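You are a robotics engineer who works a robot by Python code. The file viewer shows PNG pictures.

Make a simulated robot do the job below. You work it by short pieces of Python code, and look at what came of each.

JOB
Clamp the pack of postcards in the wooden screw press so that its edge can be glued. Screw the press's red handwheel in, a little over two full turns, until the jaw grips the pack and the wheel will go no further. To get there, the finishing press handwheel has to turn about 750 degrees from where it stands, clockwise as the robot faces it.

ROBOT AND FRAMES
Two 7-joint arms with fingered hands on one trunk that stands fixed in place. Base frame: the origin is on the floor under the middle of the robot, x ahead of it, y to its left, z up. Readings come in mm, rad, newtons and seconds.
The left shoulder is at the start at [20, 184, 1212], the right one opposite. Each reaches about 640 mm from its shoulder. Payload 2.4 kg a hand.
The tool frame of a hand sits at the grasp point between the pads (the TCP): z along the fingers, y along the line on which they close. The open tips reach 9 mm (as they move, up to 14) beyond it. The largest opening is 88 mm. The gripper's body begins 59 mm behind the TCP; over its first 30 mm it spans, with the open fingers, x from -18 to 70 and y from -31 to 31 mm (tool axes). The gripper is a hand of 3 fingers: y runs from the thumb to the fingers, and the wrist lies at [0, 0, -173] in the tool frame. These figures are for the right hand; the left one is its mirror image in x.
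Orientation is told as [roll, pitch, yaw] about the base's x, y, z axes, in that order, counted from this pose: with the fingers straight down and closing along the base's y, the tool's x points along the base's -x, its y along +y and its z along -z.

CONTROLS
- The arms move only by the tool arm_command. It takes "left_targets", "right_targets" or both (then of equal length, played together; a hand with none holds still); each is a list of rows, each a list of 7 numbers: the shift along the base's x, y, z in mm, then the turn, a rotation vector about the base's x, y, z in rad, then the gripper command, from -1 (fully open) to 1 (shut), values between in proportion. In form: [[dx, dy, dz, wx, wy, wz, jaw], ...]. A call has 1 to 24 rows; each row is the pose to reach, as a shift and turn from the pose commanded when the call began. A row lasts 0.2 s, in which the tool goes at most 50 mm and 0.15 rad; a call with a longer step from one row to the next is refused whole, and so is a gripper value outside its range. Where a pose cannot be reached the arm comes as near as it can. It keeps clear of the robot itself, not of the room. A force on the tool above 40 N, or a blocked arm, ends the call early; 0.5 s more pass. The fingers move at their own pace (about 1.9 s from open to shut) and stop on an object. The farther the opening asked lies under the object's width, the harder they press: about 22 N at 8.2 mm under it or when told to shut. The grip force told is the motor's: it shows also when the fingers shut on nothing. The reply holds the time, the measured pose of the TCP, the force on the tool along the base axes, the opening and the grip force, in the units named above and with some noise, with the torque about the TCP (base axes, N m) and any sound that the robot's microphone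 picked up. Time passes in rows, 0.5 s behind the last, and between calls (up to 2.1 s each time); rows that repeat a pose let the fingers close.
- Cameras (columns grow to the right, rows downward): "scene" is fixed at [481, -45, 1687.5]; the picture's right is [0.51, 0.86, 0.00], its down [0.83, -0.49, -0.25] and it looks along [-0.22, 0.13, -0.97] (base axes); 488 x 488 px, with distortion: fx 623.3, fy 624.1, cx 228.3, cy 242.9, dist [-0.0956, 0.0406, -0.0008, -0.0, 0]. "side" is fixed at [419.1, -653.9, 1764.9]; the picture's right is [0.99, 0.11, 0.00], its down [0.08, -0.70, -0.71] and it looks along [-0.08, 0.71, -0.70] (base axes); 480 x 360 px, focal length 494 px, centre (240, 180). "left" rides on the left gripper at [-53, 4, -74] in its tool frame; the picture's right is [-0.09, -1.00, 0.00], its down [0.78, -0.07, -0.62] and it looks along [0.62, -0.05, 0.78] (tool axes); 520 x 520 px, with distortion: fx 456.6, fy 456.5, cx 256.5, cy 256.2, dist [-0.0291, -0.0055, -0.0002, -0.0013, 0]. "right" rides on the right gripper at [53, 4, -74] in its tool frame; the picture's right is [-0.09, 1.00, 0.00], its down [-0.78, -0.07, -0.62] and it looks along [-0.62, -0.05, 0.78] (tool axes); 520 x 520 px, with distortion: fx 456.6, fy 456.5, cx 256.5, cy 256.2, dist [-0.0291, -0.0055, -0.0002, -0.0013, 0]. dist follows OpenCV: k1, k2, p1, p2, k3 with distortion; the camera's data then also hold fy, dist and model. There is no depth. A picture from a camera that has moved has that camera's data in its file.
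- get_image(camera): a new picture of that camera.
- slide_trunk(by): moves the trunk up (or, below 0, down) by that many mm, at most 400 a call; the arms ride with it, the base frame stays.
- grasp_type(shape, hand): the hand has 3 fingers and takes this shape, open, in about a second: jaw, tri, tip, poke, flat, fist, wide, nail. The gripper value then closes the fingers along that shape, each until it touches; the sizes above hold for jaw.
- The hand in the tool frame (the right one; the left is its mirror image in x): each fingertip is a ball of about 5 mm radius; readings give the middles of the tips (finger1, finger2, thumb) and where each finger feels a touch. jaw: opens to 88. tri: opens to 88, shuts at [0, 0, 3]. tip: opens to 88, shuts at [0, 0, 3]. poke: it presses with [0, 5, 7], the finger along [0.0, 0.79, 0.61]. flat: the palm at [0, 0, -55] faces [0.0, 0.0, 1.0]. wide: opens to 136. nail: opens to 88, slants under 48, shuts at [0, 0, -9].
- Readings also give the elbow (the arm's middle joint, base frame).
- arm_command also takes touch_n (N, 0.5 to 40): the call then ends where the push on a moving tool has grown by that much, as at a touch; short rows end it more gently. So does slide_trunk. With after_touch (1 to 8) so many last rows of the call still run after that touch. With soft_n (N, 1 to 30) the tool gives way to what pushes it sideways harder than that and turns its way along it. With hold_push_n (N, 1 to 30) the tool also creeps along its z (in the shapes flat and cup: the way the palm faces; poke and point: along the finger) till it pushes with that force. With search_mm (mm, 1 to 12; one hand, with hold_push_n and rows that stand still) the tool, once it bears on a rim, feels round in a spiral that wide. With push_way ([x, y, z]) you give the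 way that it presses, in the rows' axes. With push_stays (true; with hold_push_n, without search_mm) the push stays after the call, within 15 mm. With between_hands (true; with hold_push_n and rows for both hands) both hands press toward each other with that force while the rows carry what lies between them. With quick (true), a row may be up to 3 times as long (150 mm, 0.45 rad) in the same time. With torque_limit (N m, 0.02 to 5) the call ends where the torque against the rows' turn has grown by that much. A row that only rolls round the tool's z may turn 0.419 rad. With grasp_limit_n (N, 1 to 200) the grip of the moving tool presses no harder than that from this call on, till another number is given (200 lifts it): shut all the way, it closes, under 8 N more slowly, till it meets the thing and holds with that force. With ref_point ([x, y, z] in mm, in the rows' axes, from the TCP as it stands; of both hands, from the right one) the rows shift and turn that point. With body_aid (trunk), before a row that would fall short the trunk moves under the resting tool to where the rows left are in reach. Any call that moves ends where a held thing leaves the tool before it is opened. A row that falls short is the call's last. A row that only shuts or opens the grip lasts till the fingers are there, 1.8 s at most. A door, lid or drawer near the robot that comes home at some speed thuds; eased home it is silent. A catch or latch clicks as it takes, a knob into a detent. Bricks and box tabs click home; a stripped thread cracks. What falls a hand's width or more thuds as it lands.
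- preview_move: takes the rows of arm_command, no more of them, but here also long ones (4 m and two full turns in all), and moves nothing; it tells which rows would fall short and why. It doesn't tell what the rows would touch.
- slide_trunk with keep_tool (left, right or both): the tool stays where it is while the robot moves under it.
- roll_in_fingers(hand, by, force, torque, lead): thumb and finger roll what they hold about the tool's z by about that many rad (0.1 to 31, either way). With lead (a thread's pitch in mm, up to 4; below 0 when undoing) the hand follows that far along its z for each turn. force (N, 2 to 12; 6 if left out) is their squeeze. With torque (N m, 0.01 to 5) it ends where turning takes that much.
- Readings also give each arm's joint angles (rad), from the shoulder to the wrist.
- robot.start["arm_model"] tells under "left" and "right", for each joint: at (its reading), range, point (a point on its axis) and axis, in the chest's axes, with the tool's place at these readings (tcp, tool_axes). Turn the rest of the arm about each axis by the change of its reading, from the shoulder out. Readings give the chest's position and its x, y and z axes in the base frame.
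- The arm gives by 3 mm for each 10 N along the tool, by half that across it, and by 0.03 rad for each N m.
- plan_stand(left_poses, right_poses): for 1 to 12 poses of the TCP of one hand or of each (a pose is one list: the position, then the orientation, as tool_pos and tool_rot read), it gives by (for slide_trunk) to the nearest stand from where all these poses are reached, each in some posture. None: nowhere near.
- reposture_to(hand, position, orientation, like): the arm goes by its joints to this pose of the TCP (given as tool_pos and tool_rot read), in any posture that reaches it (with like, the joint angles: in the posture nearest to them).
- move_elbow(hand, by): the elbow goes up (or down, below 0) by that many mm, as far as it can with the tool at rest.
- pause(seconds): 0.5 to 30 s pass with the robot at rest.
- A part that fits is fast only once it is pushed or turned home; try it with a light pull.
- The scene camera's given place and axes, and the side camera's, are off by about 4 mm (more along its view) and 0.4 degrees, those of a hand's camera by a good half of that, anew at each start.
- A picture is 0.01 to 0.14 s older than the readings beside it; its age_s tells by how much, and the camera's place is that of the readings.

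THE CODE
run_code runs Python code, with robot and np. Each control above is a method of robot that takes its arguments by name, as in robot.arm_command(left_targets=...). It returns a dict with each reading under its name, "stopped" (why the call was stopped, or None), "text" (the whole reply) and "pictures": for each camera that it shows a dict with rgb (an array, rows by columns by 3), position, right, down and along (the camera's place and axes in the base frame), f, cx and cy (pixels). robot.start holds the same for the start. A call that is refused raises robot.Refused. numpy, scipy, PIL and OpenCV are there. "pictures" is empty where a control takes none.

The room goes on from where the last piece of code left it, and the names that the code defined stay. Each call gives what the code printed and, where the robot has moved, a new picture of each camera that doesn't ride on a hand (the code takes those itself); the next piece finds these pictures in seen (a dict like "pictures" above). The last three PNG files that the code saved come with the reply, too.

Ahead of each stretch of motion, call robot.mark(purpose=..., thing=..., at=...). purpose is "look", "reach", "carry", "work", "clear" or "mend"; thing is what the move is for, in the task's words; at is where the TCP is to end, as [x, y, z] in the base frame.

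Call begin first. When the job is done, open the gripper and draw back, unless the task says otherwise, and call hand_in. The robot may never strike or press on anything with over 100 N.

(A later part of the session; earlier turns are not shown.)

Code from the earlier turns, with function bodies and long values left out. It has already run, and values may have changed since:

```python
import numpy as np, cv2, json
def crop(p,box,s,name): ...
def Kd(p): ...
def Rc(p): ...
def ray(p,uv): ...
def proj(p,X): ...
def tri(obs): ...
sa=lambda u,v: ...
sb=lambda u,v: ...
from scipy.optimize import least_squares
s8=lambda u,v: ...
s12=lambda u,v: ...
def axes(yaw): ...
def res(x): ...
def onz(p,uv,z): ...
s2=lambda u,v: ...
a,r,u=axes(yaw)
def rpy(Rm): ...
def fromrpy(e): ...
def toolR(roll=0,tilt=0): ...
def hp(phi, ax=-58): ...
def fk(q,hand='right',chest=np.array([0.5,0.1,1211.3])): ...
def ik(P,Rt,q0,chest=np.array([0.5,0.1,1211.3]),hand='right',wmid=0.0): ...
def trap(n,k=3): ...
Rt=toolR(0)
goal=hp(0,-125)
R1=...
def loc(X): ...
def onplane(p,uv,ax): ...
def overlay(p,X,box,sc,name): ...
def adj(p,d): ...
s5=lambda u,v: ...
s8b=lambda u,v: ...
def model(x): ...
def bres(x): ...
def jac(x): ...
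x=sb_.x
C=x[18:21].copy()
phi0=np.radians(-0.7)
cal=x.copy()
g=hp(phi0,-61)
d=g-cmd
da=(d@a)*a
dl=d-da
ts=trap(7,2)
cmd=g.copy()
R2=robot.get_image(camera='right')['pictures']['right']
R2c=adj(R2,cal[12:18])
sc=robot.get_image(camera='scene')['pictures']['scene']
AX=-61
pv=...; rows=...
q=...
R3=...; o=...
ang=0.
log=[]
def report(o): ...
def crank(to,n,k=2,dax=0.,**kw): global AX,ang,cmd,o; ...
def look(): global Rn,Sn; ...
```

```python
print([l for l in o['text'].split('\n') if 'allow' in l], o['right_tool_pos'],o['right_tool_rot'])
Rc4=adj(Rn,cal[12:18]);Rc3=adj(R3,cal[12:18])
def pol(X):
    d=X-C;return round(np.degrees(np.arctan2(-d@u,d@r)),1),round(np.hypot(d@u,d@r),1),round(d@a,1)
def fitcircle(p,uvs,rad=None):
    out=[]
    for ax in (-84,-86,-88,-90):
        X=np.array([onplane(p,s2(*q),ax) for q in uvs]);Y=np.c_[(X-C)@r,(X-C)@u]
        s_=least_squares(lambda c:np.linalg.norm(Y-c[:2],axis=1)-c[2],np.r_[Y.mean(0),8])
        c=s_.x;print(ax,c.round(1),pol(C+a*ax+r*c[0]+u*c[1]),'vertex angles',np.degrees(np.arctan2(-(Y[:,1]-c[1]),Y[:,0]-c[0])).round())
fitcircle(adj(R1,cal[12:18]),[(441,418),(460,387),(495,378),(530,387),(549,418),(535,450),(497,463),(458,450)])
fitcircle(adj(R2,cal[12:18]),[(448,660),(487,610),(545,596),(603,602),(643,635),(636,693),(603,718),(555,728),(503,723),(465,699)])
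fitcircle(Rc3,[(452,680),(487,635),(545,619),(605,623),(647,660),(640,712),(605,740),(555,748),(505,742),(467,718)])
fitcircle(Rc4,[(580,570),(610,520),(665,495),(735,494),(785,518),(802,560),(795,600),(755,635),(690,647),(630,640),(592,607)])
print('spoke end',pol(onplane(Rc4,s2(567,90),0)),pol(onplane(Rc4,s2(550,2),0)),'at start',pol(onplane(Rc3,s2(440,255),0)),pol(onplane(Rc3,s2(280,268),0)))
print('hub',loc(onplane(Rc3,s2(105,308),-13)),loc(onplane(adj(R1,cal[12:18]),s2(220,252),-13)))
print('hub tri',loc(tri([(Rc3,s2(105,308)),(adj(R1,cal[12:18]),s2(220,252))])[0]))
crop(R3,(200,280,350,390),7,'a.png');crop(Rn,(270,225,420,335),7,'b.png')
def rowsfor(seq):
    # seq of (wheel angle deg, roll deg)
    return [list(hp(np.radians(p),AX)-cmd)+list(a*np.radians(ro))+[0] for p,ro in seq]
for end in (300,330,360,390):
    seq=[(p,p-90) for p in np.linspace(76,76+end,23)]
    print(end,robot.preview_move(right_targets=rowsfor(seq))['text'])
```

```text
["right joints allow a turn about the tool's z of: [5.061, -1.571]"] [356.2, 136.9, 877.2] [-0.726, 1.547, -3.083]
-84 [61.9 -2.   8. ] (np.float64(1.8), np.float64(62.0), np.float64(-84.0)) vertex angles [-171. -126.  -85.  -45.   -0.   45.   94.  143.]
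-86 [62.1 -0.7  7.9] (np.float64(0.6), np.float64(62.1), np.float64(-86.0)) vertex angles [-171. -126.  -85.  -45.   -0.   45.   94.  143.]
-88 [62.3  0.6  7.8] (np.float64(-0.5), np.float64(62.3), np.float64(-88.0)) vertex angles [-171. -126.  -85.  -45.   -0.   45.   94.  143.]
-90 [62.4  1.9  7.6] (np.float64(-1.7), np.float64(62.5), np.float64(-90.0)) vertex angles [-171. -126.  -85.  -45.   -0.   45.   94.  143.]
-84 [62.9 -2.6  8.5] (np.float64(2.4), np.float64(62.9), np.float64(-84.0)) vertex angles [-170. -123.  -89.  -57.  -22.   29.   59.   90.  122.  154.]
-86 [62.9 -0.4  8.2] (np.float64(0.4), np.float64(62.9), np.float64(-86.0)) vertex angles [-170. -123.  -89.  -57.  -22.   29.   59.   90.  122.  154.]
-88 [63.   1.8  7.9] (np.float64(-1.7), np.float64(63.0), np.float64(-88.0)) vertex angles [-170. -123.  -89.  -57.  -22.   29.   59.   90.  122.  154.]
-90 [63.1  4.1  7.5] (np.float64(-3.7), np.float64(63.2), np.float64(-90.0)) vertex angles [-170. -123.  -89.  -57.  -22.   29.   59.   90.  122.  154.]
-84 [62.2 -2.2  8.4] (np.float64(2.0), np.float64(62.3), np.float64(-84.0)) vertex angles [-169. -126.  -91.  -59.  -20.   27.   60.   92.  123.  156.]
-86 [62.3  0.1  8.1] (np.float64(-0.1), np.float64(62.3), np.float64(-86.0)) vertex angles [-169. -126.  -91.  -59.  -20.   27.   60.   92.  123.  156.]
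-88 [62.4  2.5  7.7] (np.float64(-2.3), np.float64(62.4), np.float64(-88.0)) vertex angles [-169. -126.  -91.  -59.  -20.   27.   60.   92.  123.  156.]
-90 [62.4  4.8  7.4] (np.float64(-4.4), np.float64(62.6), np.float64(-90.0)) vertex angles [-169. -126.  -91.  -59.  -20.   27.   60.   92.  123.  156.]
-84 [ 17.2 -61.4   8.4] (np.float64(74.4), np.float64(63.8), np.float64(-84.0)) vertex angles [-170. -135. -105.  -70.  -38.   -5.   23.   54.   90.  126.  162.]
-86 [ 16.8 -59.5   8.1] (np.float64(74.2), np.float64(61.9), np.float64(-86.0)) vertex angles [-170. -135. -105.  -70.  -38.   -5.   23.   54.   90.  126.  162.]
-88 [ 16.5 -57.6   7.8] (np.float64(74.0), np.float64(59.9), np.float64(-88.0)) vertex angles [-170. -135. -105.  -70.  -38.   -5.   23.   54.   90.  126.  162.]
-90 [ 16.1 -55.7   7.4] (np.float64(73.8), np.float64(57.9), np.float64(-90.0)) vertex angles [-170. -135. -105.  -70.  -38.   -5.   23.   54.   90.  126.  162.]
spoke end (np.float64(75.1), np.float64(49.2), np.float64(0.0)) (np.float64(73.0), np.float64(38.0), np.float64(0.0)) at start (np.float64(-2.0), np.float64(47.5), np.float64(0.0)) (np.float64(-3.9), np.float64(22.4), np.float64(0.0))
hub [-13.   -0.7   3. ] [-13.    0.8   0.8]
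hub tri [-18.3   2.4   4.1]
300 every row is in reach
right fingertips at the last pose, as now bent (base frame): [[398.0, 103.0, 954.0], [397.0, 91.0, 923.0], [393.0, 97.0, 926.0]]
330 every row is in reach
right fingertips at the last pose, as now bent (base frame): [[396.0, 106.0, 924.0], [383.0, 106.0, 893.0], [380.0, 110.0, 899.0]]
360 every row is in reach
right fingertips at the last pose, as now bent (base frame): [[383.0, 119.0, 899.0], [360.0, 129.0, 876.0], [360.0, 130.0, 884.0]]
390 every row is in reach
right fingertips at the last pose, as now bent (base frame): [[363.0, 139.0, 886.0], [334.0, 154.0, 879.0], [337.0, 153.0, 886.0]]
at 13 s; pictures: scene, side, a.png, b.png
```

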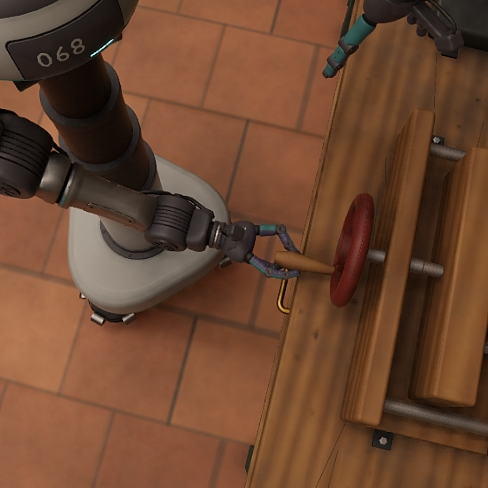

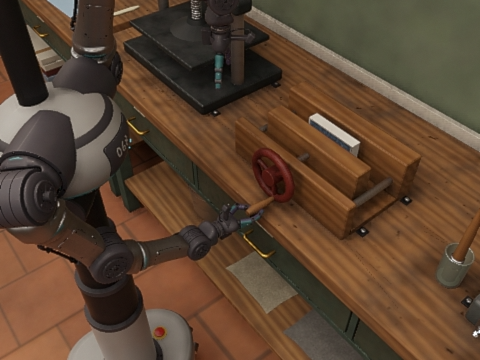

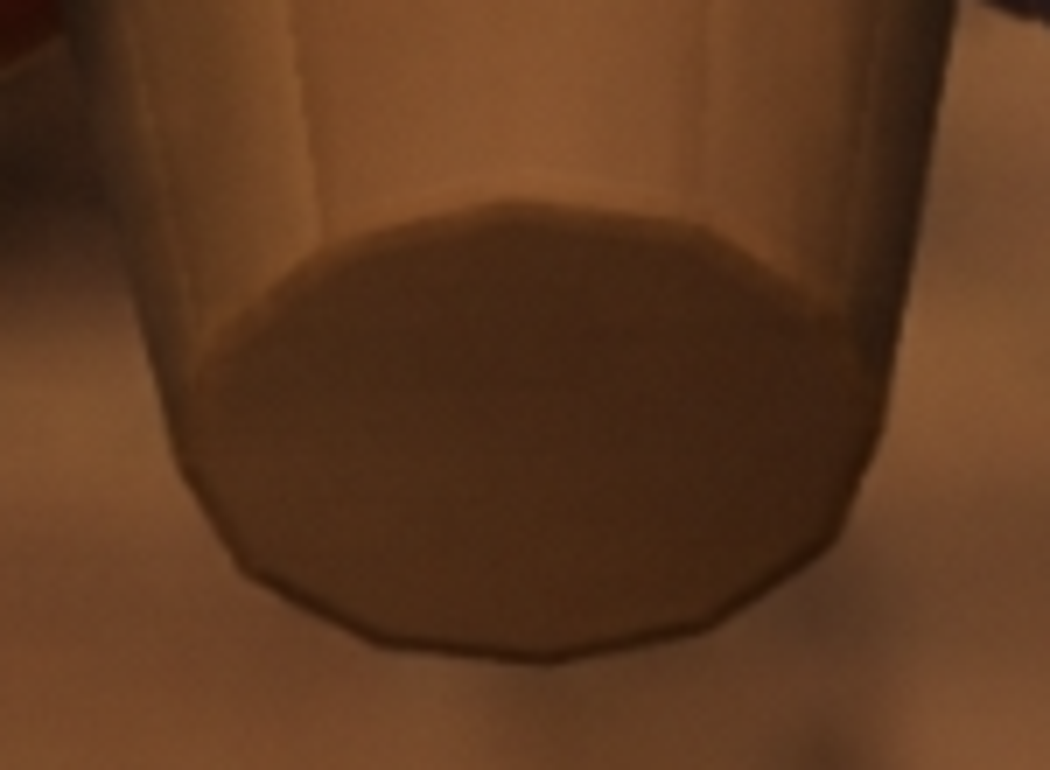

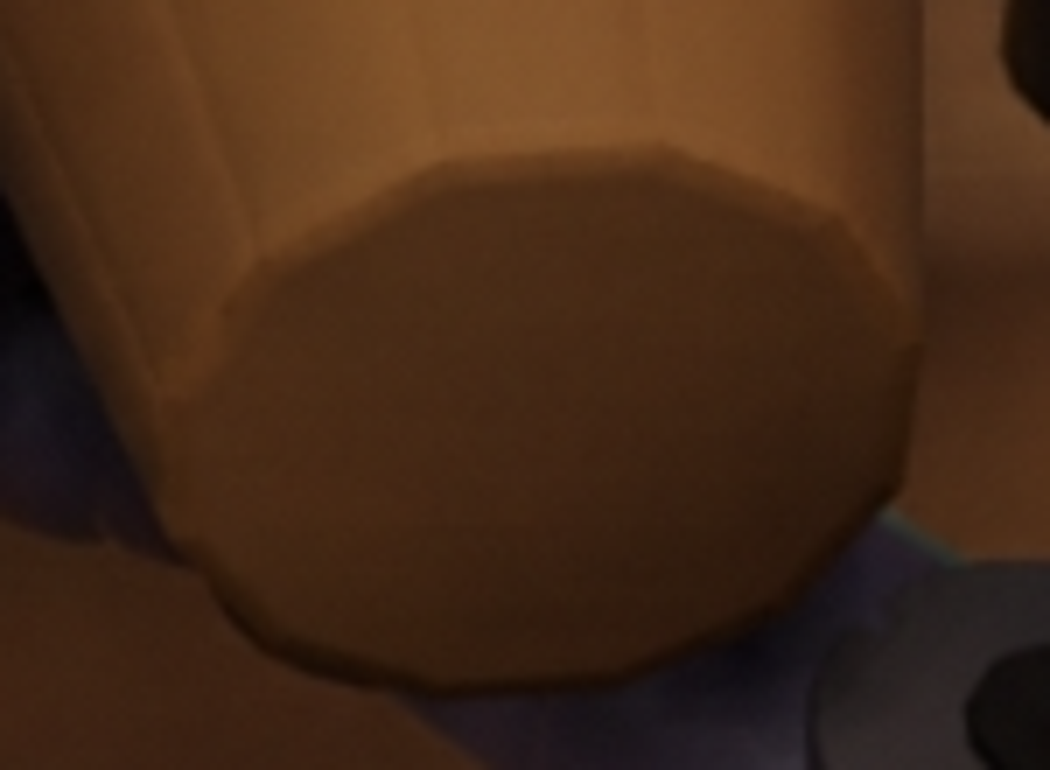

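```python
for end in (420,480,540,600,680):
    seq=[(p,p-90) for p in np.linspace(74,74+end,24)]
    print(end,robot.preview_move(right_targets=rowsfor(seq))['text'].split('\n')[0])
for e1,back in ((380,360),(400,360),(420,360)):
    seq=[(p,p-90) for p in np.linspace(74,e1,12)]+[(e1,e1-90-b) for b in np.linspace(30,back,12)]
    try: print(e1,back,robot.preview_move(right_targets=rowsfor(seq))['text'].split('\n')[0])
    except Exception as ex: print(ex)
# second stroke, as if from the unwound wrist
for e1 in (20,40):
    seq=[(p,p-90) for p in np.linspace(74,e1,3)]+[(p,p-90) for p in np.linspace(e1+15,420,21)]
    print(e1,robot.preview_move(right_targets=rowsfor(seq))['text'].split('\n')[0])
```

```text
420 right hand would fall short: row 23, 24 (row 23: the arm would meet the robot's body; short by 10.0 mm and 0.157 rad; another posture of the arm reaches the last pose; with body_aid the robot looks for a place from which the rows are in reach)
480 right hand would fall short: row 20, 21, 22, 23, 24 (row 20: the arm would meet the robot's body; short by 5.0 mm and 0.07 rad; another posture of the arm reaches the last pose; with body_aid the robot looks for a place from which the rows are in reach)
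540 right hand would fall short: row 18, 19, 20, 21, 22, 23, 24 (row 18: the arm would meet the robot's body; short by 8.0 mm and 0.122 rad; another posture of the arm reaches the last pose; with body_aid the robot looks for a place from which the rows are in reach)
Traceback (most recent call last):
  File "code13", line 4, in <module>
    print(end,robot.preview_move(right_targets=rowsfor(seq))['text'].split('\n')[0])
              ~~~~~~~~~~~~~~~~~~^^^^^^^^^^^^^^^^^^^^^^^^^^^^
Refused: 7.207343433012461 is not a number from -6.98132 to 6.98132
at 13 s; pictures: scene, side
```

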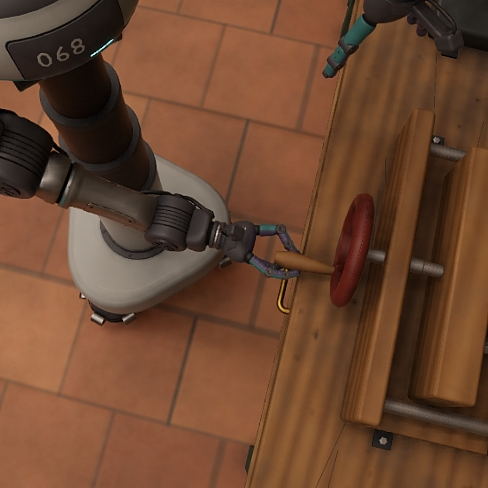

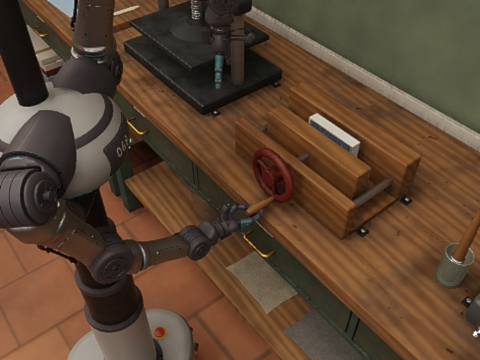

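```python
for e1,back in ((385,360),(400,360)):
    seq=[(p,p-90) for p in np.linspace(74,e1,12)]+[(e1,e1-90-b) for b in np.linspace(30,back,12)]
    try: print(e1,back,robot.preview_move(right_targets=rowsfor(seq))['text'].split('\n')[0])
    except Exception as ex: print(ex)
for e1 in (10,25,40):
    seq=[(p,p-90) for p in np.linspace(74,e1,3)]+[(p,p-90) for p in np.linspace(e1+15,420,21)]
    print(e1,robot.preview_move(right_targets=rowsfor(seq))['text'].split('\n')[0])
q=np.array(o['right_joint angles'])
for p in list(range(75,421,20)):
    q,e=ik(hp(np.radians(p),AX),toolR(np.radians(p-90)),q,wmid=1.5);print('  ',p,q.round(2),round(e,1),fk(q)[2][3].round())
```

```text
385 360 right hand would fall short: row 21, 22, 23, 24 (row 21: joint 3, 7 at its end (1 is at the shoulder); short by 2.0 mm and 0.401 rad; another posture of the arm reaches the last pose; with body_aid the robot looks for a place from which the rows are in reach)
400 360 right hand would fall short: row 21, 22, 23, 24 (row 21: joint 3, 7 at its end (1 is at the shoulder); short by 1.0 mm and 0.367 rad; another posture of the arm reaches the last pose; with body_aid the robot looks for a place from which the rows are in reach)
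10 every row is in reach
25 every row is in reach
40 every row is in reach
   75 [ 0.27 -0.16  2.34  0.88  0.06 -0.39 -1.81] 0.0 [ 101. -127.  992.]
   95 [ 0.27 -0.17  2.23  0.86  0.33 -0.41 -1.67] 0.0 [  99. -123.  992.]
   115 [ 0.26 -0.18  2.15  0.91  0.56 -0.4  -1.53] 0.0 [  94. -121.  991.]
   135 [ 0.23 -0.18  2.11  1.01  0.76 -0.36 -1.4 ] 0.0 [  86. -120.  989.]
   155 [ 0.19 -0.18  2.12  1.13  0.94 -0.3  -1.29] 0.0 [  77. -120.  986.]
   175 [ 0.11 -0.2   2.2   1.26  1.09 -0.2  -1.19] 0.0 [  62. -116.  984.]
   195 [-0.01 -0.28  2.37  1.38  0.94 -0.01 -0.89] 0.0 [  36. -100.  987.]
   215 [-0.07 -0.33  2.46  1.48  0.71  0.13 -0.4 ] 0.0 [ 26. -90. 990.]
   235 [-0.05 -0.33  2.49  1.56  0.56  0.21  0.12] 0.0 [ 29. -93. 989.]
   255 [-0.   -0.28  2.5   1.6   0.49  0.26  0.61] 0.0 [  41. -103.  986.]
   275 [ 0.07 -0.22  2.51  1.61  0.5   0.27  1.04] 0.0 [  57. -118.  983.]
   295 [ 0.13 -0.14  2.5   1.58  0.57  0.25  1.41] 0.0 [  72. -134.  982.]
   315 [ 0.19 -0.08  2.48  1.52  0.73  0.18  1.7 ] 0.0 [  86. -150.  983.]
   335 [0.27 0.   2.4  1.42 0.99 0.07 1.9 ] 0.0 [ 102. -167.  986.]
   355 [ 0.45  0.13  2.09  1.3   1.32 -0.19  2.19] 0.0 [ 136. -192. 1001.]
   375 [ 0.59  0.15  1.8   1.18  1.39 -0.41  2.7 ] 0.0 [ 160. -195. 1016.]
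   395 [ 0.66  0.12  1.61  1.12  1.57 -0.55  3.  ] 6.9 [ 169. -187. 1022.]
   415 [ 0.43  0.07  1.95  1.19  1.57 -0.33  3.  ] 24.7 [ 130. -176.  998.]
at 13 s; pictures: scene, side
```

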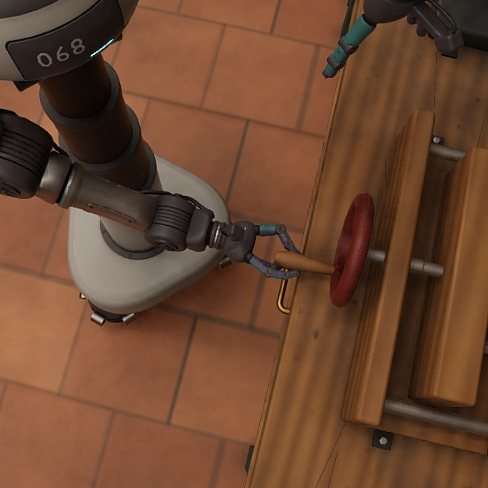

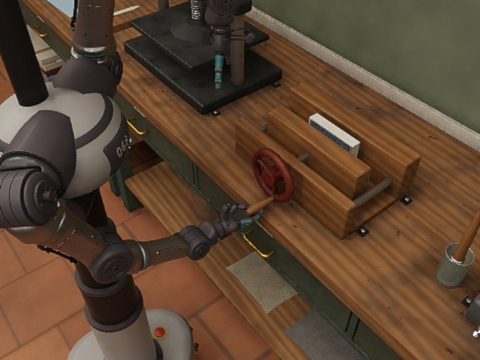

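```python
for e1 in (300,320,335,350,365):
    seq=[(p,p-90) for p in np.linspace(74,e1,12)]+[(e1,e1-90-b) for b in np.linspace(30,360,12)]
    try: print(e1,robot.preview_move(right_targets=rowsfor(seq))['text'].split('\n')[0])
    except Exception as ex: print(ex)
for e1 in (-40,-25,-10,0):
    seq=[(p,p-90) for p in np.linspace(74,e1,4)]+[(p,p-90) for p in np.linspace(e1+15,410,20)]
    print(e1,robot.preview_move(right_targets=rowsfor(seq))['text'].split('\n')[0])
```

```text
300 right hand would fall short: row 22, 23, 24 (row 22: joint 2, 7 at its end (1 is at the shoulder); short by 1.0 mm and 0.384 rad; another posture of the arm reaches the last pose; with body_aid the robot looks for a place from which the rows are in reach)
320 right hand would fall short: row 23, 24 (row 23: joint 2, 7 at its end (1 is at the shoulder); short by 1.0 mm and 0.471 rad; another posture of the arm reaches the last pose; with body_aid the robot looks for a place from which the rows are in reach)
335 right hand would fall short: row 23, 24 (row 23: joint 2, 7 at its end (1 is at the shoulder); short by 1.0 mm and 0.175 rad; another posture of the arm reaches the last pose; with body_aid the robot looks for a place from which the rows are in reach)
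350 every row is in reach
365 right hand would fall short: row 21, 22 (row 21: joint 3, 7 at its end (1 is at the shoulder); short by 2.0 mm and 0.332 rad; another posture of the arm reaches the last pose; with body_aid the robot looks for a place from which the rows are in reach)
-40 right hand would fall short: row 14 (row 14: the arm would meet the robot's body; short by 16.0 mm and 0.279 rad; another posture of the arm reaches the last pose; with body_aid the robot looks for a place from which the rows are in reach)
-25 right hand would fall short: row 13 (row 13: the arm would meet the robot's body; short by 4.0 mm and 0.07 rad; another posture of the arm reaches the last pose; with body_aid the robot looks for a place from which the rows are in reach)
-10 right hand would fall short: row 14 (row 14: the arm would meet the robot's body; short by 19.0 mm and 0.314 rad; another posture of the arm reaches the last pose; with body_aid the robot looks for a place from which the rows are in reach)
0 right hand would fall short: row 14 (row 14: the arm would meet the robot's body; short by 22.0 mm and 0.349 rad; another posture of the arm reaches the last pose; with body_aid the robot looks for a place from which the rows are in reach)
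at 13 s; pictures: scene, side
```

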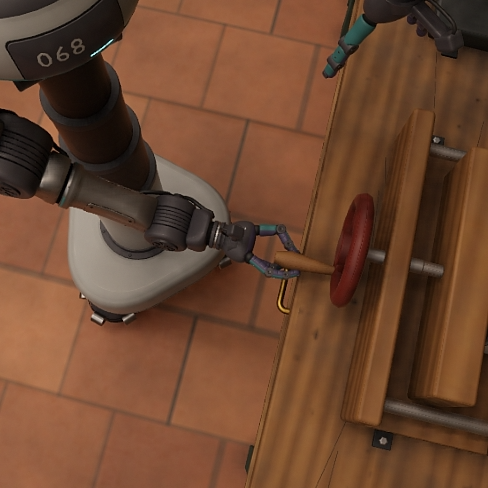

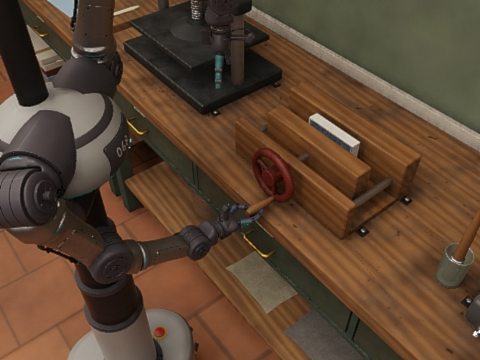

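```python
RC=62.2;phi0=0.;ang=74.2;roll=ang-90
g=hp(np.radians(ang),AX);d=g-cmd
ts=np.r_[0,0.05,trap(5,2)*.95+.05]
robot.mark(purpose='mend',thing='crank handle of the red handwheel',at=[float(v) for v in g])
o=robot.arm_command(right_targets=[list(d*t)+list(a*np.radians(roll)*t)+[0.05] for t in ts]);cmd=g.copy();report(o)
look()
overlay(adj(Rn,cal[12:18]),np.array([hp(np.radians(ang),-86),hp(np.radians(ang),-65)]),(0,0,520,520),2,'a.png')
```

```text
t 16.8 cmd 74 meas 74.5 rad 62.2 ax -62.2 | F tan 0.4 rad 0.7 ax -0.0 | torque [-0.01, 0.03, 0.01] open 41.7 grip 0.0 stopped None
   tips [[8.3, 26.6, 4.2], [-7.8, 25.8, 2.8], [-0.1, -26.5, 2.4]] touch None q [0.258, -0.164, 2.368, 0.894, 0.0, -0.377, -1.787] chest [-0.1, -0.8, 1210.4]
at 17 s; pictures: scene, side, b.png, a.png
```

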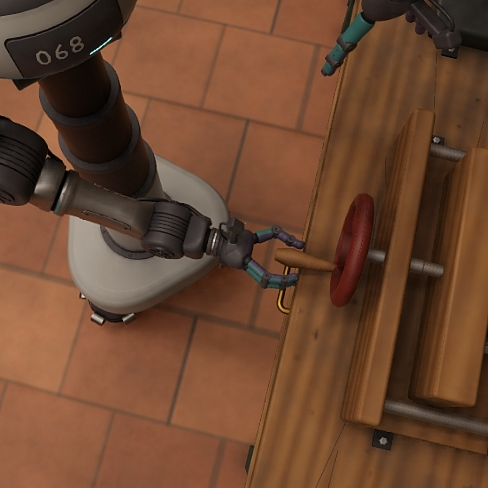

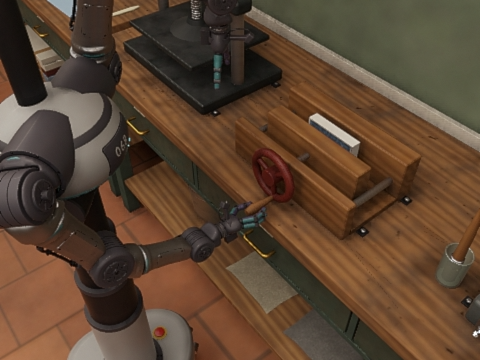

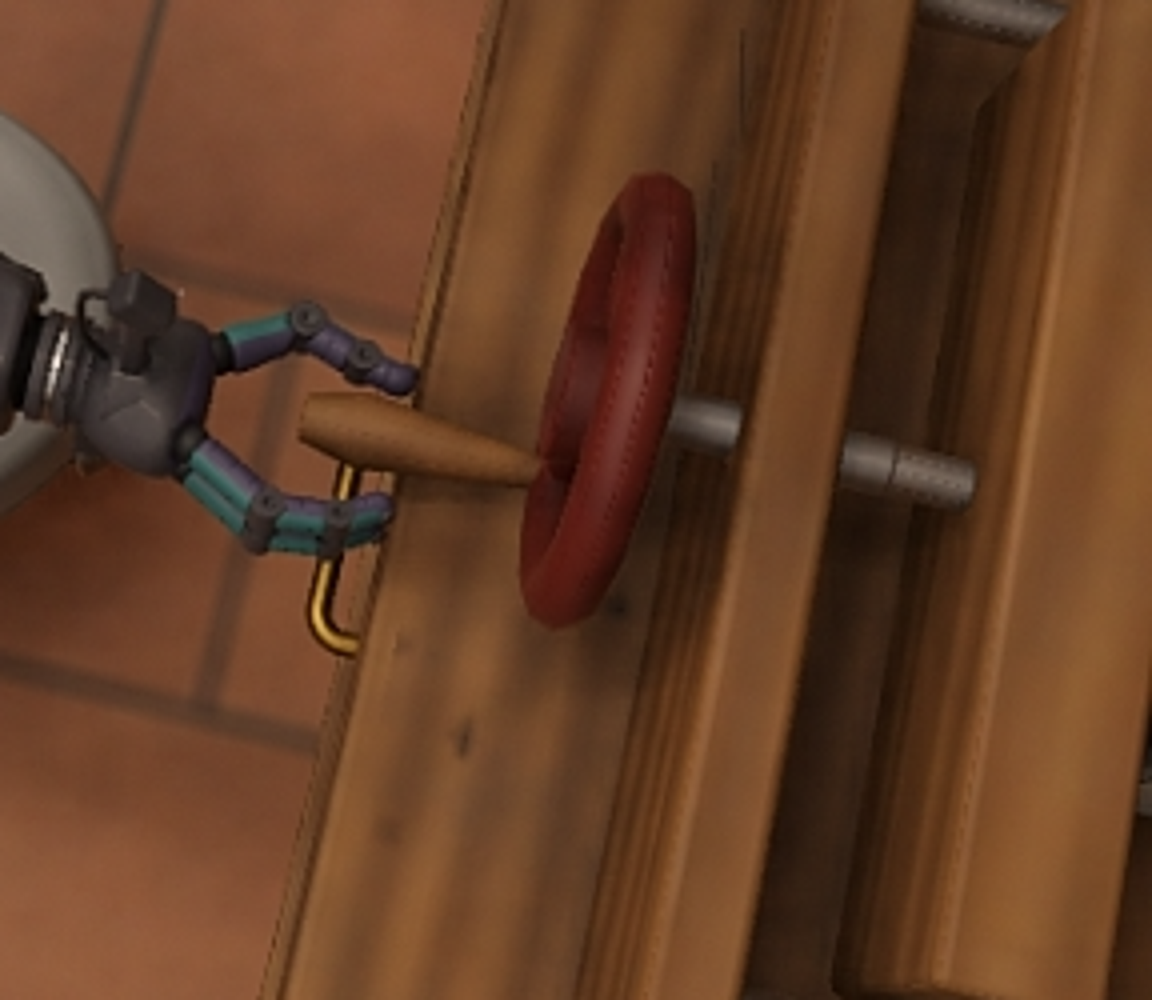

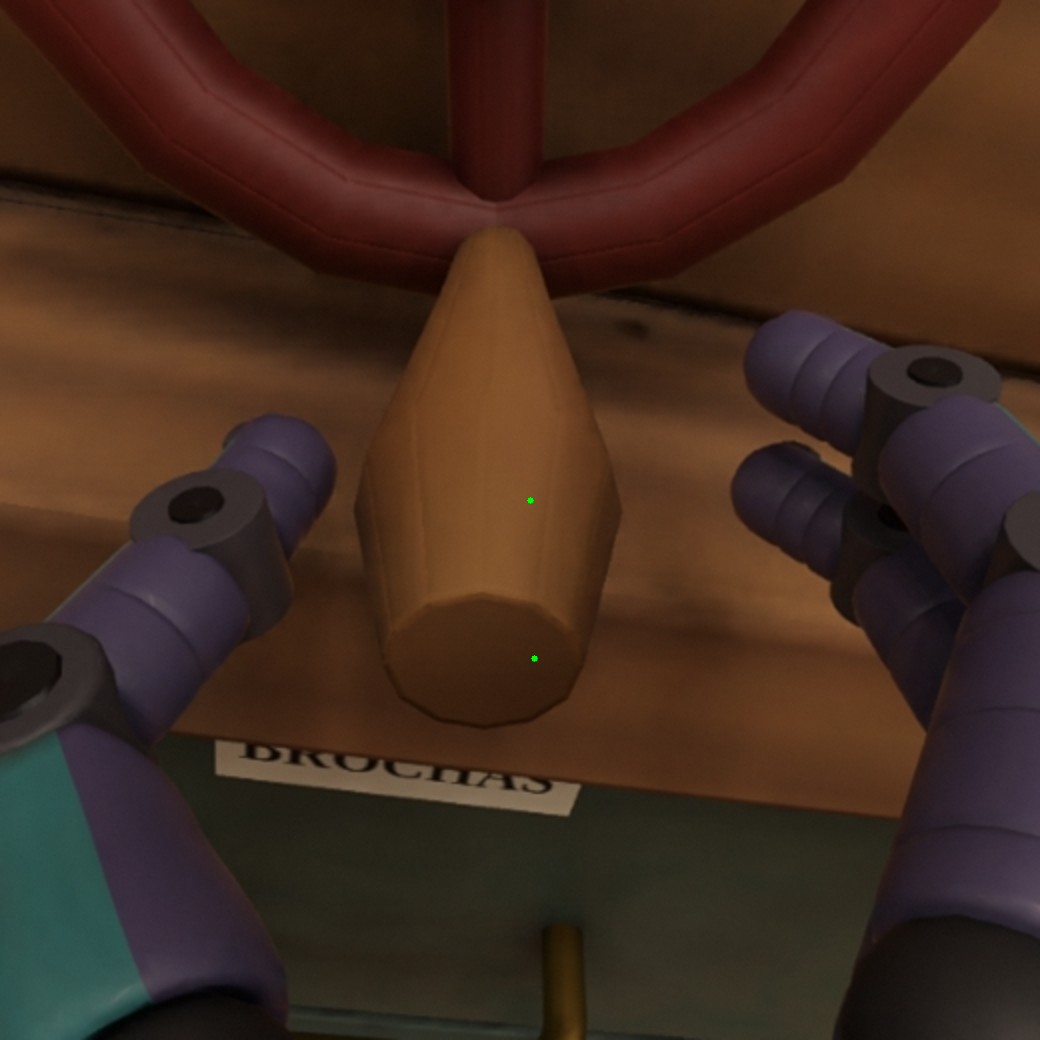

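```python
def arcrows(to,n,k=2,jaw=1,rollto=None):
    ts=trap(n,k) if k else np.arange(1,n+1)/n
    dr=(to-ang) if rollto is None else rollto-roll
    return [list(hp(np.radians(ang+(to-ang)*t),AX)-cmd)+list(a*np.radians(dr*t))+[jaw] for t in ts],dr
def turn(to,n,k=2,jaw=1,rollto=None,purpose='work',thing='red handwheel of the screw press',extra=0,**kw):
    global ang,roll,cmd,o
    rows,dr=arcrows(to,n,k,jaw,rollto);rows=rows+[rows[-1]]*extra
    pv=robot.preview_move(right_targets=rows)['text'].split('\n')[0]
    if 'every row is in reach' not in pv: print('NOT RUN:',pv);return False
    g=hp(np.radians(to),AX)
    robot.mark(purpose=purpose,thing=thing,at=[float(v) for v in g])
    o=robot.arm_command(right_targets=rows,**kw)
    ang=to;roll+=dr;cmd=g;report(o);print('   ',[l for l in o['text'].split('\n') if 'right joints allow' in l],'elbow',o['right_elbow'])
    return o['stopped'] is None
ok=turn(78,1,0,purpose='mend',thing='crank handle of the red handwheel',extra=1)
if ok and o['right_gripper_force']>15 and len(o.get('right_touch',[]))==3:
    turn(180,14,2)
look()
```

```text
t 17.7 cmd 78 meas 77.4 rad 60.8 ax -62.0 | F tan 0.5 rad -0.4 ax 0.7 | torque [0.02, -0.01, 0.0] open 23.3 grip 0.0 stopped None
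   tips [[7.2, 16.6, 4.3], [-8.3, 16.9, 3.2], [0.1, -18.0, 2.5]] touch [None, None, [0.1, -12.7, 1.7]] q [0.258, -0.171, 2.36, 0.887, 0.024, -0.379, -1.744] chest [-0.1, -0.7, 1210.4]
    ["right joints allow a turn about the tool's z of: [5.236, -1.571]"] elbow [97.6, -128.4, 989.3]
at 18 s; pictures: scene, side, a.png, b.png
```

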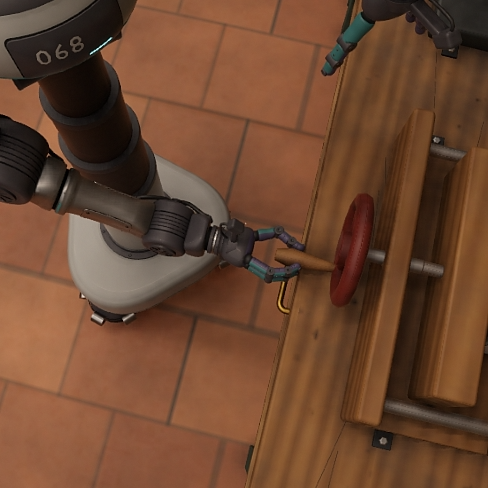

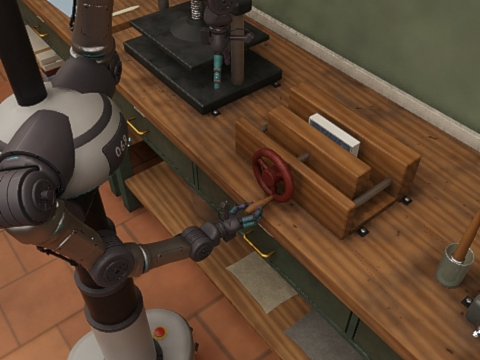

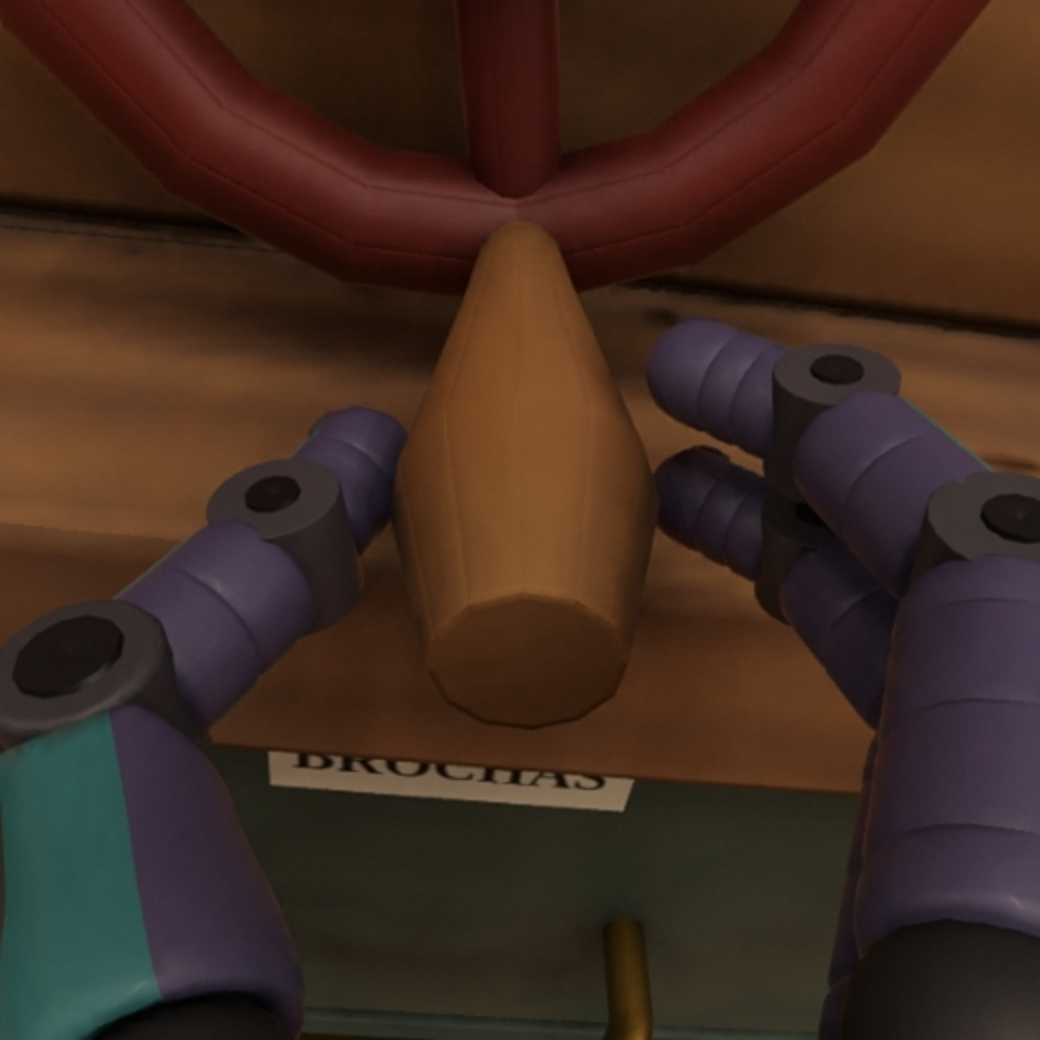

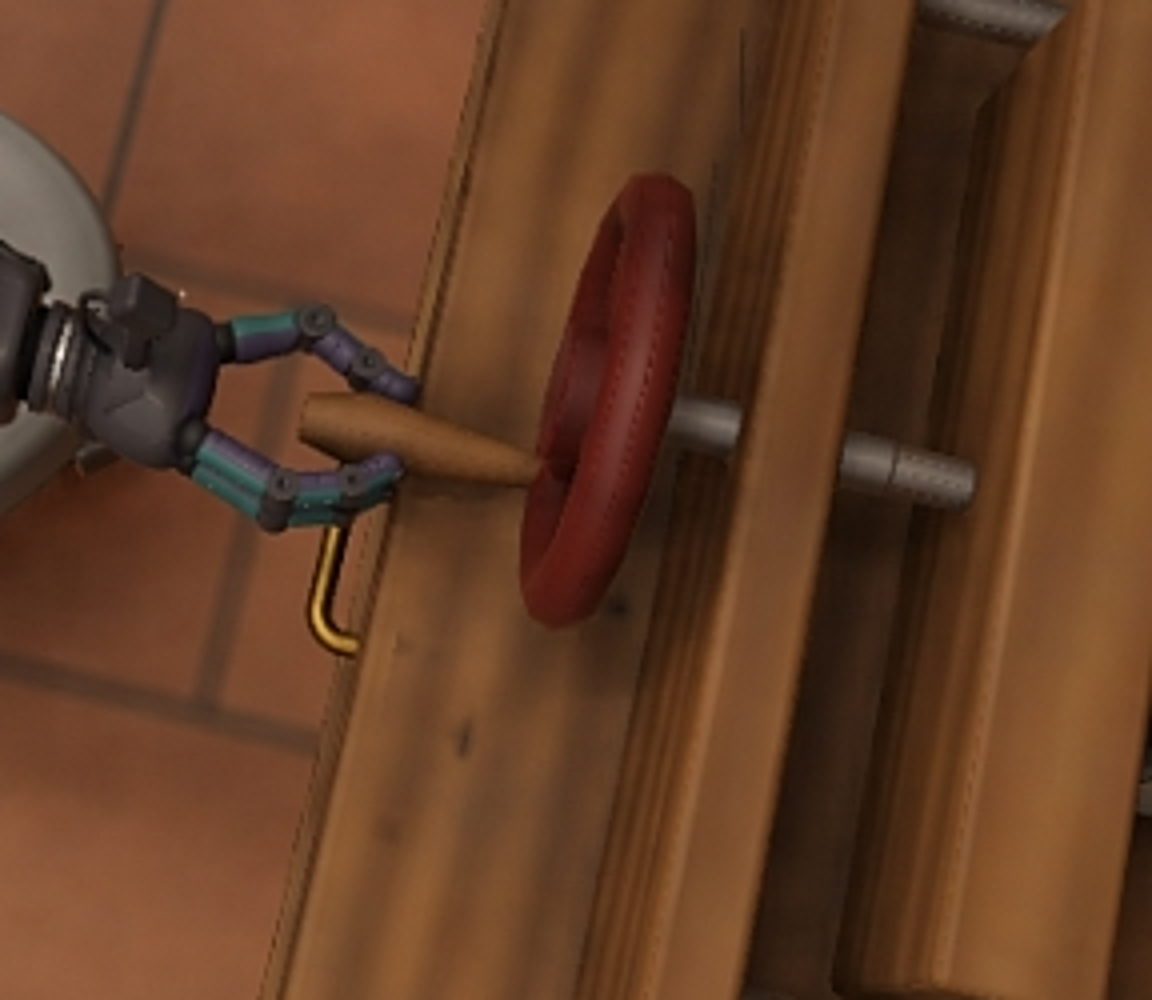

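```python
turn(180,14,2);look()
```

```text
t 22.0 cmd 180 meas 180.3 rad 61.5 ax -60.9 | F tan -2.7 rad 1.1 ax 3.0 | torque [-0.12, 0.02, -0.03] open 17.6 grip 22.0 stopped None
   tips [[7.9, 11.0, 2.7], [-8.2, 10.5, 2.8], [-0.2, -16.3, 2.2]] touch [[7.0, 9.6, 2.8], [-6.1, 8.1, 3.3], [0.0, -12.8, 0.9]] q [0.293, -0.098, 1.936, 1.295, 1.642, -0.4, -1.388] chest [1.0, 0.4, 1211.8]
    ["right joints allow a turn about the tool's z of: [4.363, -2.269]"] elbow [97.6, -137.5, 986.3]
at 22 s; pictures: scene, side, a.png, b.png
```

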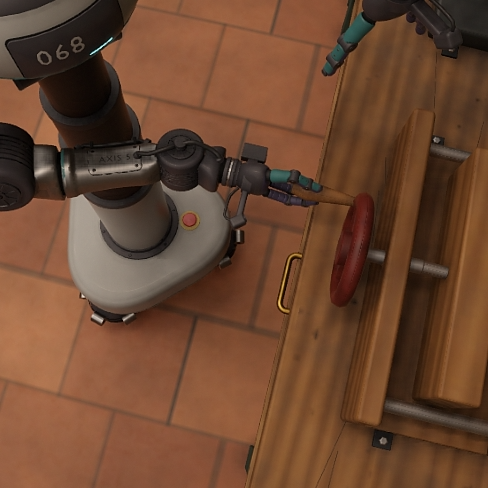

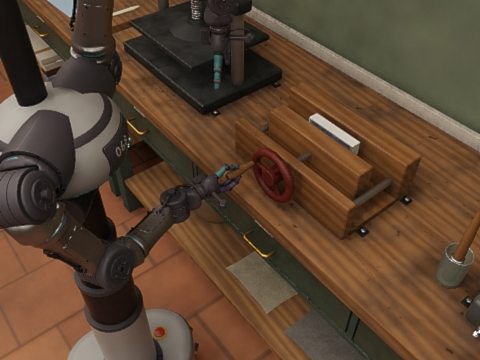

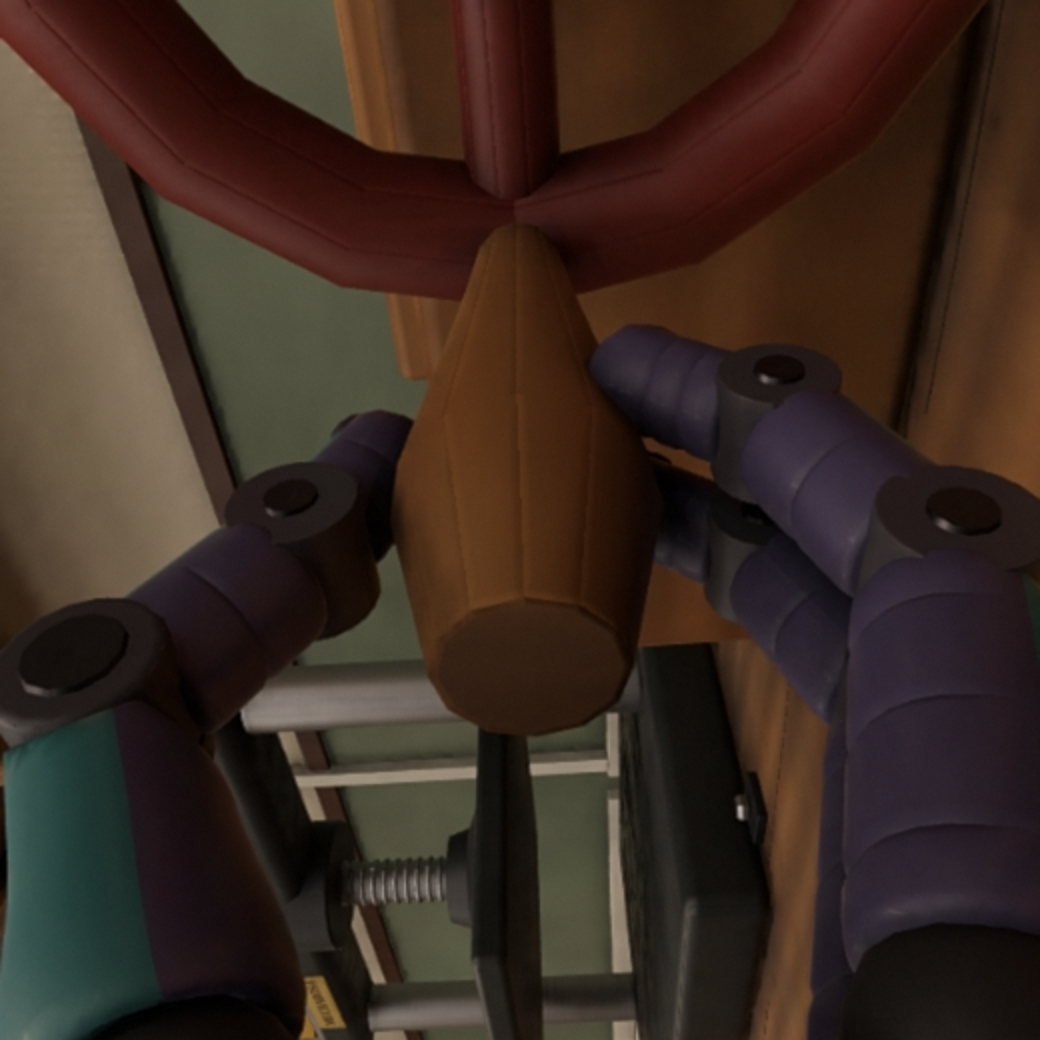

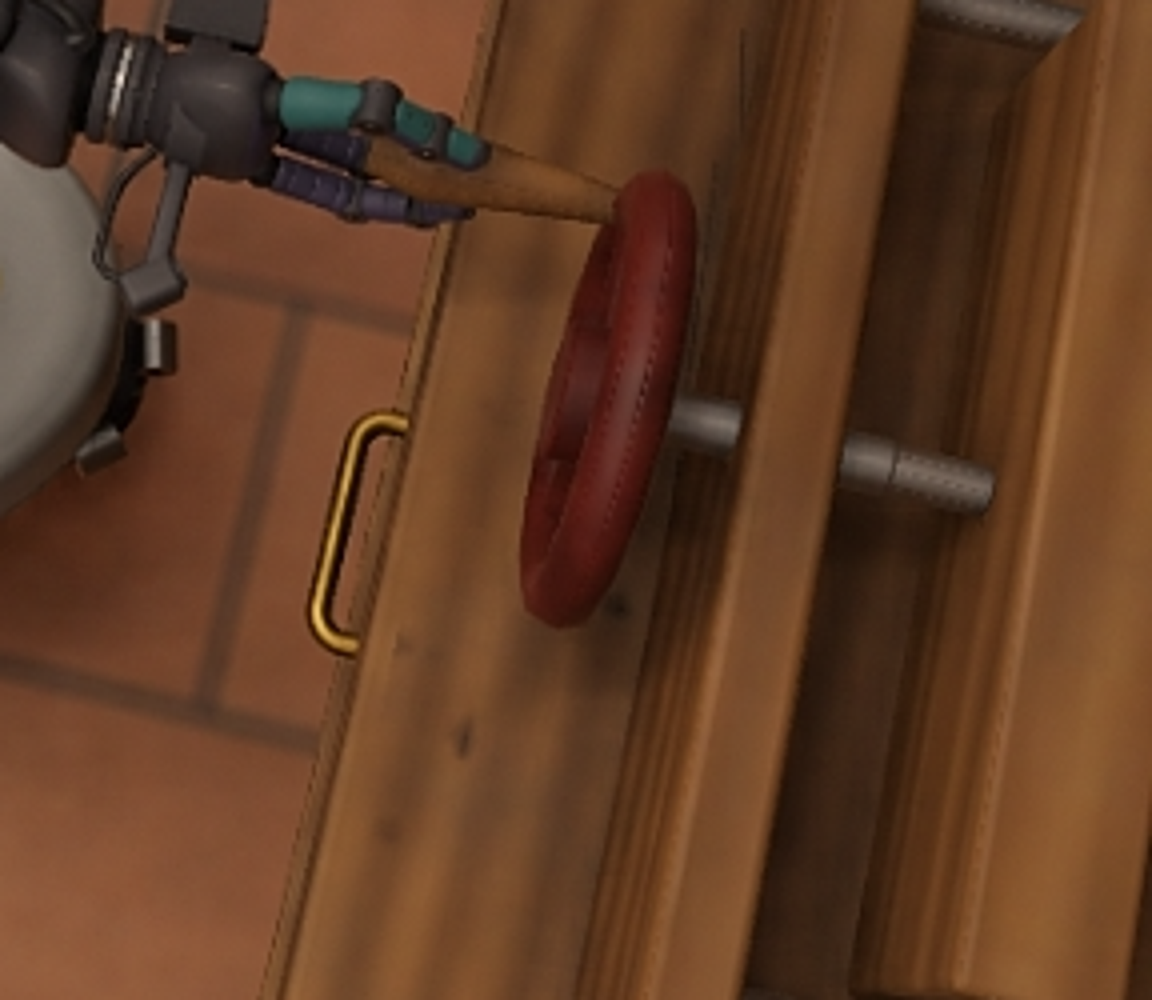

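```python
def rowsfor(seq,ax=None):
    return [list(hp(np.radians(p),AX if ax is None else ax)-cmd)+list(a*np.radians(ro-roll))+[0] for p,ro in seq]
def pvw(seq):
    try: return robot.preview_move(right_targets=rowsfor(seq))['text'].split('\n')[0][:150]
    except Exception as ex: return str(ex)
for e1 in (330,340,345,350,355,360,370,385,400):
    seq=[(p,p-90) for p in np.linspace(ang,e1,9)[1:]]+[(e1,e1-90-b) for b in np.linspace(45,360,8)]
    left=715-(e1-ang)-360
    seq+=[(e1+b,e1+b-450) for b in np.linspace(0,left,9)[1:]]
    print(e1,round(e1+left),pvw(seq))
```

```text
330 535 right hand would fall short: row 16, 17, 18 (row 16: joint 2, 7 at its end (1 is at the shoulder); short by 3.0 mm and 0.803 rad; another posture of t
340 535 right hand would fall short: row 16, 17, 18 (row 16: joint 2, 7 at its end (1 is at the shoulder); short by 2.0 mm and 0.611 rad; another posture of t
345 535 every row is in reach
350 535 every row is in reach
355 535 right hand would fall short: row 16, 17 (row 16: joint 2, 7 at its end (1 is at the shoulder); short by 1.0 mm and 0.332 rad; another posture of the a
360 535 every row is in reach
370 535 every row is in reach
385 535 every row is in reach
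400 535 right hand would fall short: row 14, 15, 16, 17 (row 14: joint 3, 7 at its end (1 is at the shoulder); short by 2.0 mm and 0.332 rad; another posture
at 22 s; pictures: scene, side
```

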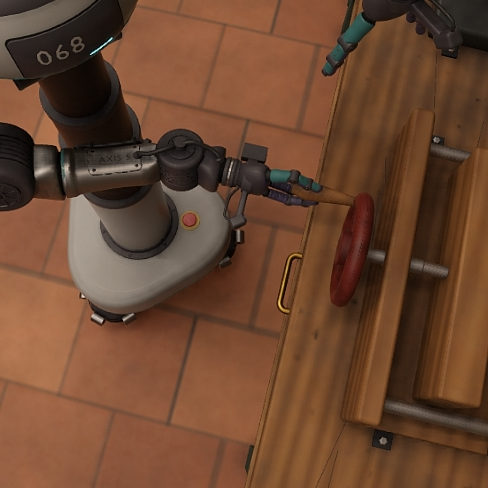

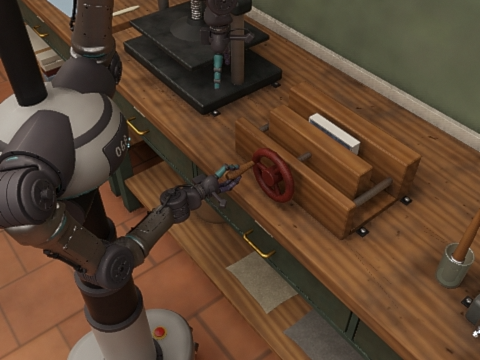

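```python
turn(365,24,2);look()
for e1 in (365,375,385,395):
  for Y in (360,330):
    seq=([(e1,e1-90)] if e1>ang else [])+[(e1,e1-90-b) for b in np.linspace(45,Y,8)]
    left=715-(e1-ang)-Y
    seq+=[(e1+b,e1+b-90-Y) for b in np.linspace(0,left,16)[1:]]
    print(e1,Y,round(e1+left),pvw(seq))
```

```text
t 27.3 cmd 365 meas 363.3 rad 62.6 ax -59.2 | F tan -0.9 rad 1.8 ax 3.5 | torque [0.03, -0.09, 0.02] open 17.6 grip 22.0 stopped None
   tips [[7.9, 11.0, 2.7], [-7.7, 10.1, 2.9], [-0.2, -16.3, 2.2]] touch [[7.8, 9.3, 2.7], [-6.2, 8.0, 3.0], [0.2, -13.2, 1.1]] q [0.271, -0.031, 2.426, 1.251, 2.512, 0.134, 0.873] chest [1.5, -0.1, 1211.6]
    ["right joints allow a turn about the tool's z of: [2.443, -4.189]"] elbow [103.9, -160.4, 985.9]
365 360 720 right hand would fall short: row 6, 7, 16 (row 6: joint 3, 7 at its end (1 is at the shoulder); short by 2.0 mm and 0.332 rad; another posture of the 
365 330 750 right hand would fall short: row 7, 8 (row 7: joint 3, 7 at its end (1 is at the shoulder); short by 2.0 mm and 0.681 rad; another posture of the arm 
375 360 720 right hand would fall short: row 7, 8, 9 (row 7: joint 3, 7 at its end (1 is at the shoulder); short by 2.0 mm and 0.401 rad; another posture of the a
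375 330 750 right hand would fall short: row 8, 9 (row 8: joint 3, 7 at its end (1 is at the shoulder); short by 2.0 mm and 0.716 rad; another posture of the arm 
385 360 720 right hand would fall short: row 7, 8, 9 (row 7: joint 3, 7 at its end (1 is at the shoulder); short by 2.0 mm and 0.401 rad; another posture of the a
385 330 750 right hand would fall short: row 8, 9, 10, 11, 12, 13, 14, 15, 16, 17, 18 (row 8: joint 3, 7 at its end (1 is at the shoulder); short by 2.0 mm and 0.
395 360 720 right hand would fall short: row 7, 8, 9 (row 7: joint 3, 7 at its end (1 is at the shoulder); short by 1.0 mm and 0.401 rad; another posture of the a
395 330 750 right hand would fall short: row 8, 9, 10, 11, 12, 13, 14, 15, 16, 17 (row 8: joint 3, 7 at its end (1 is at the shoulder); short by 2.0 mm and 0.716
at 27 s; pictures: scene, side, a.png, b.png
```

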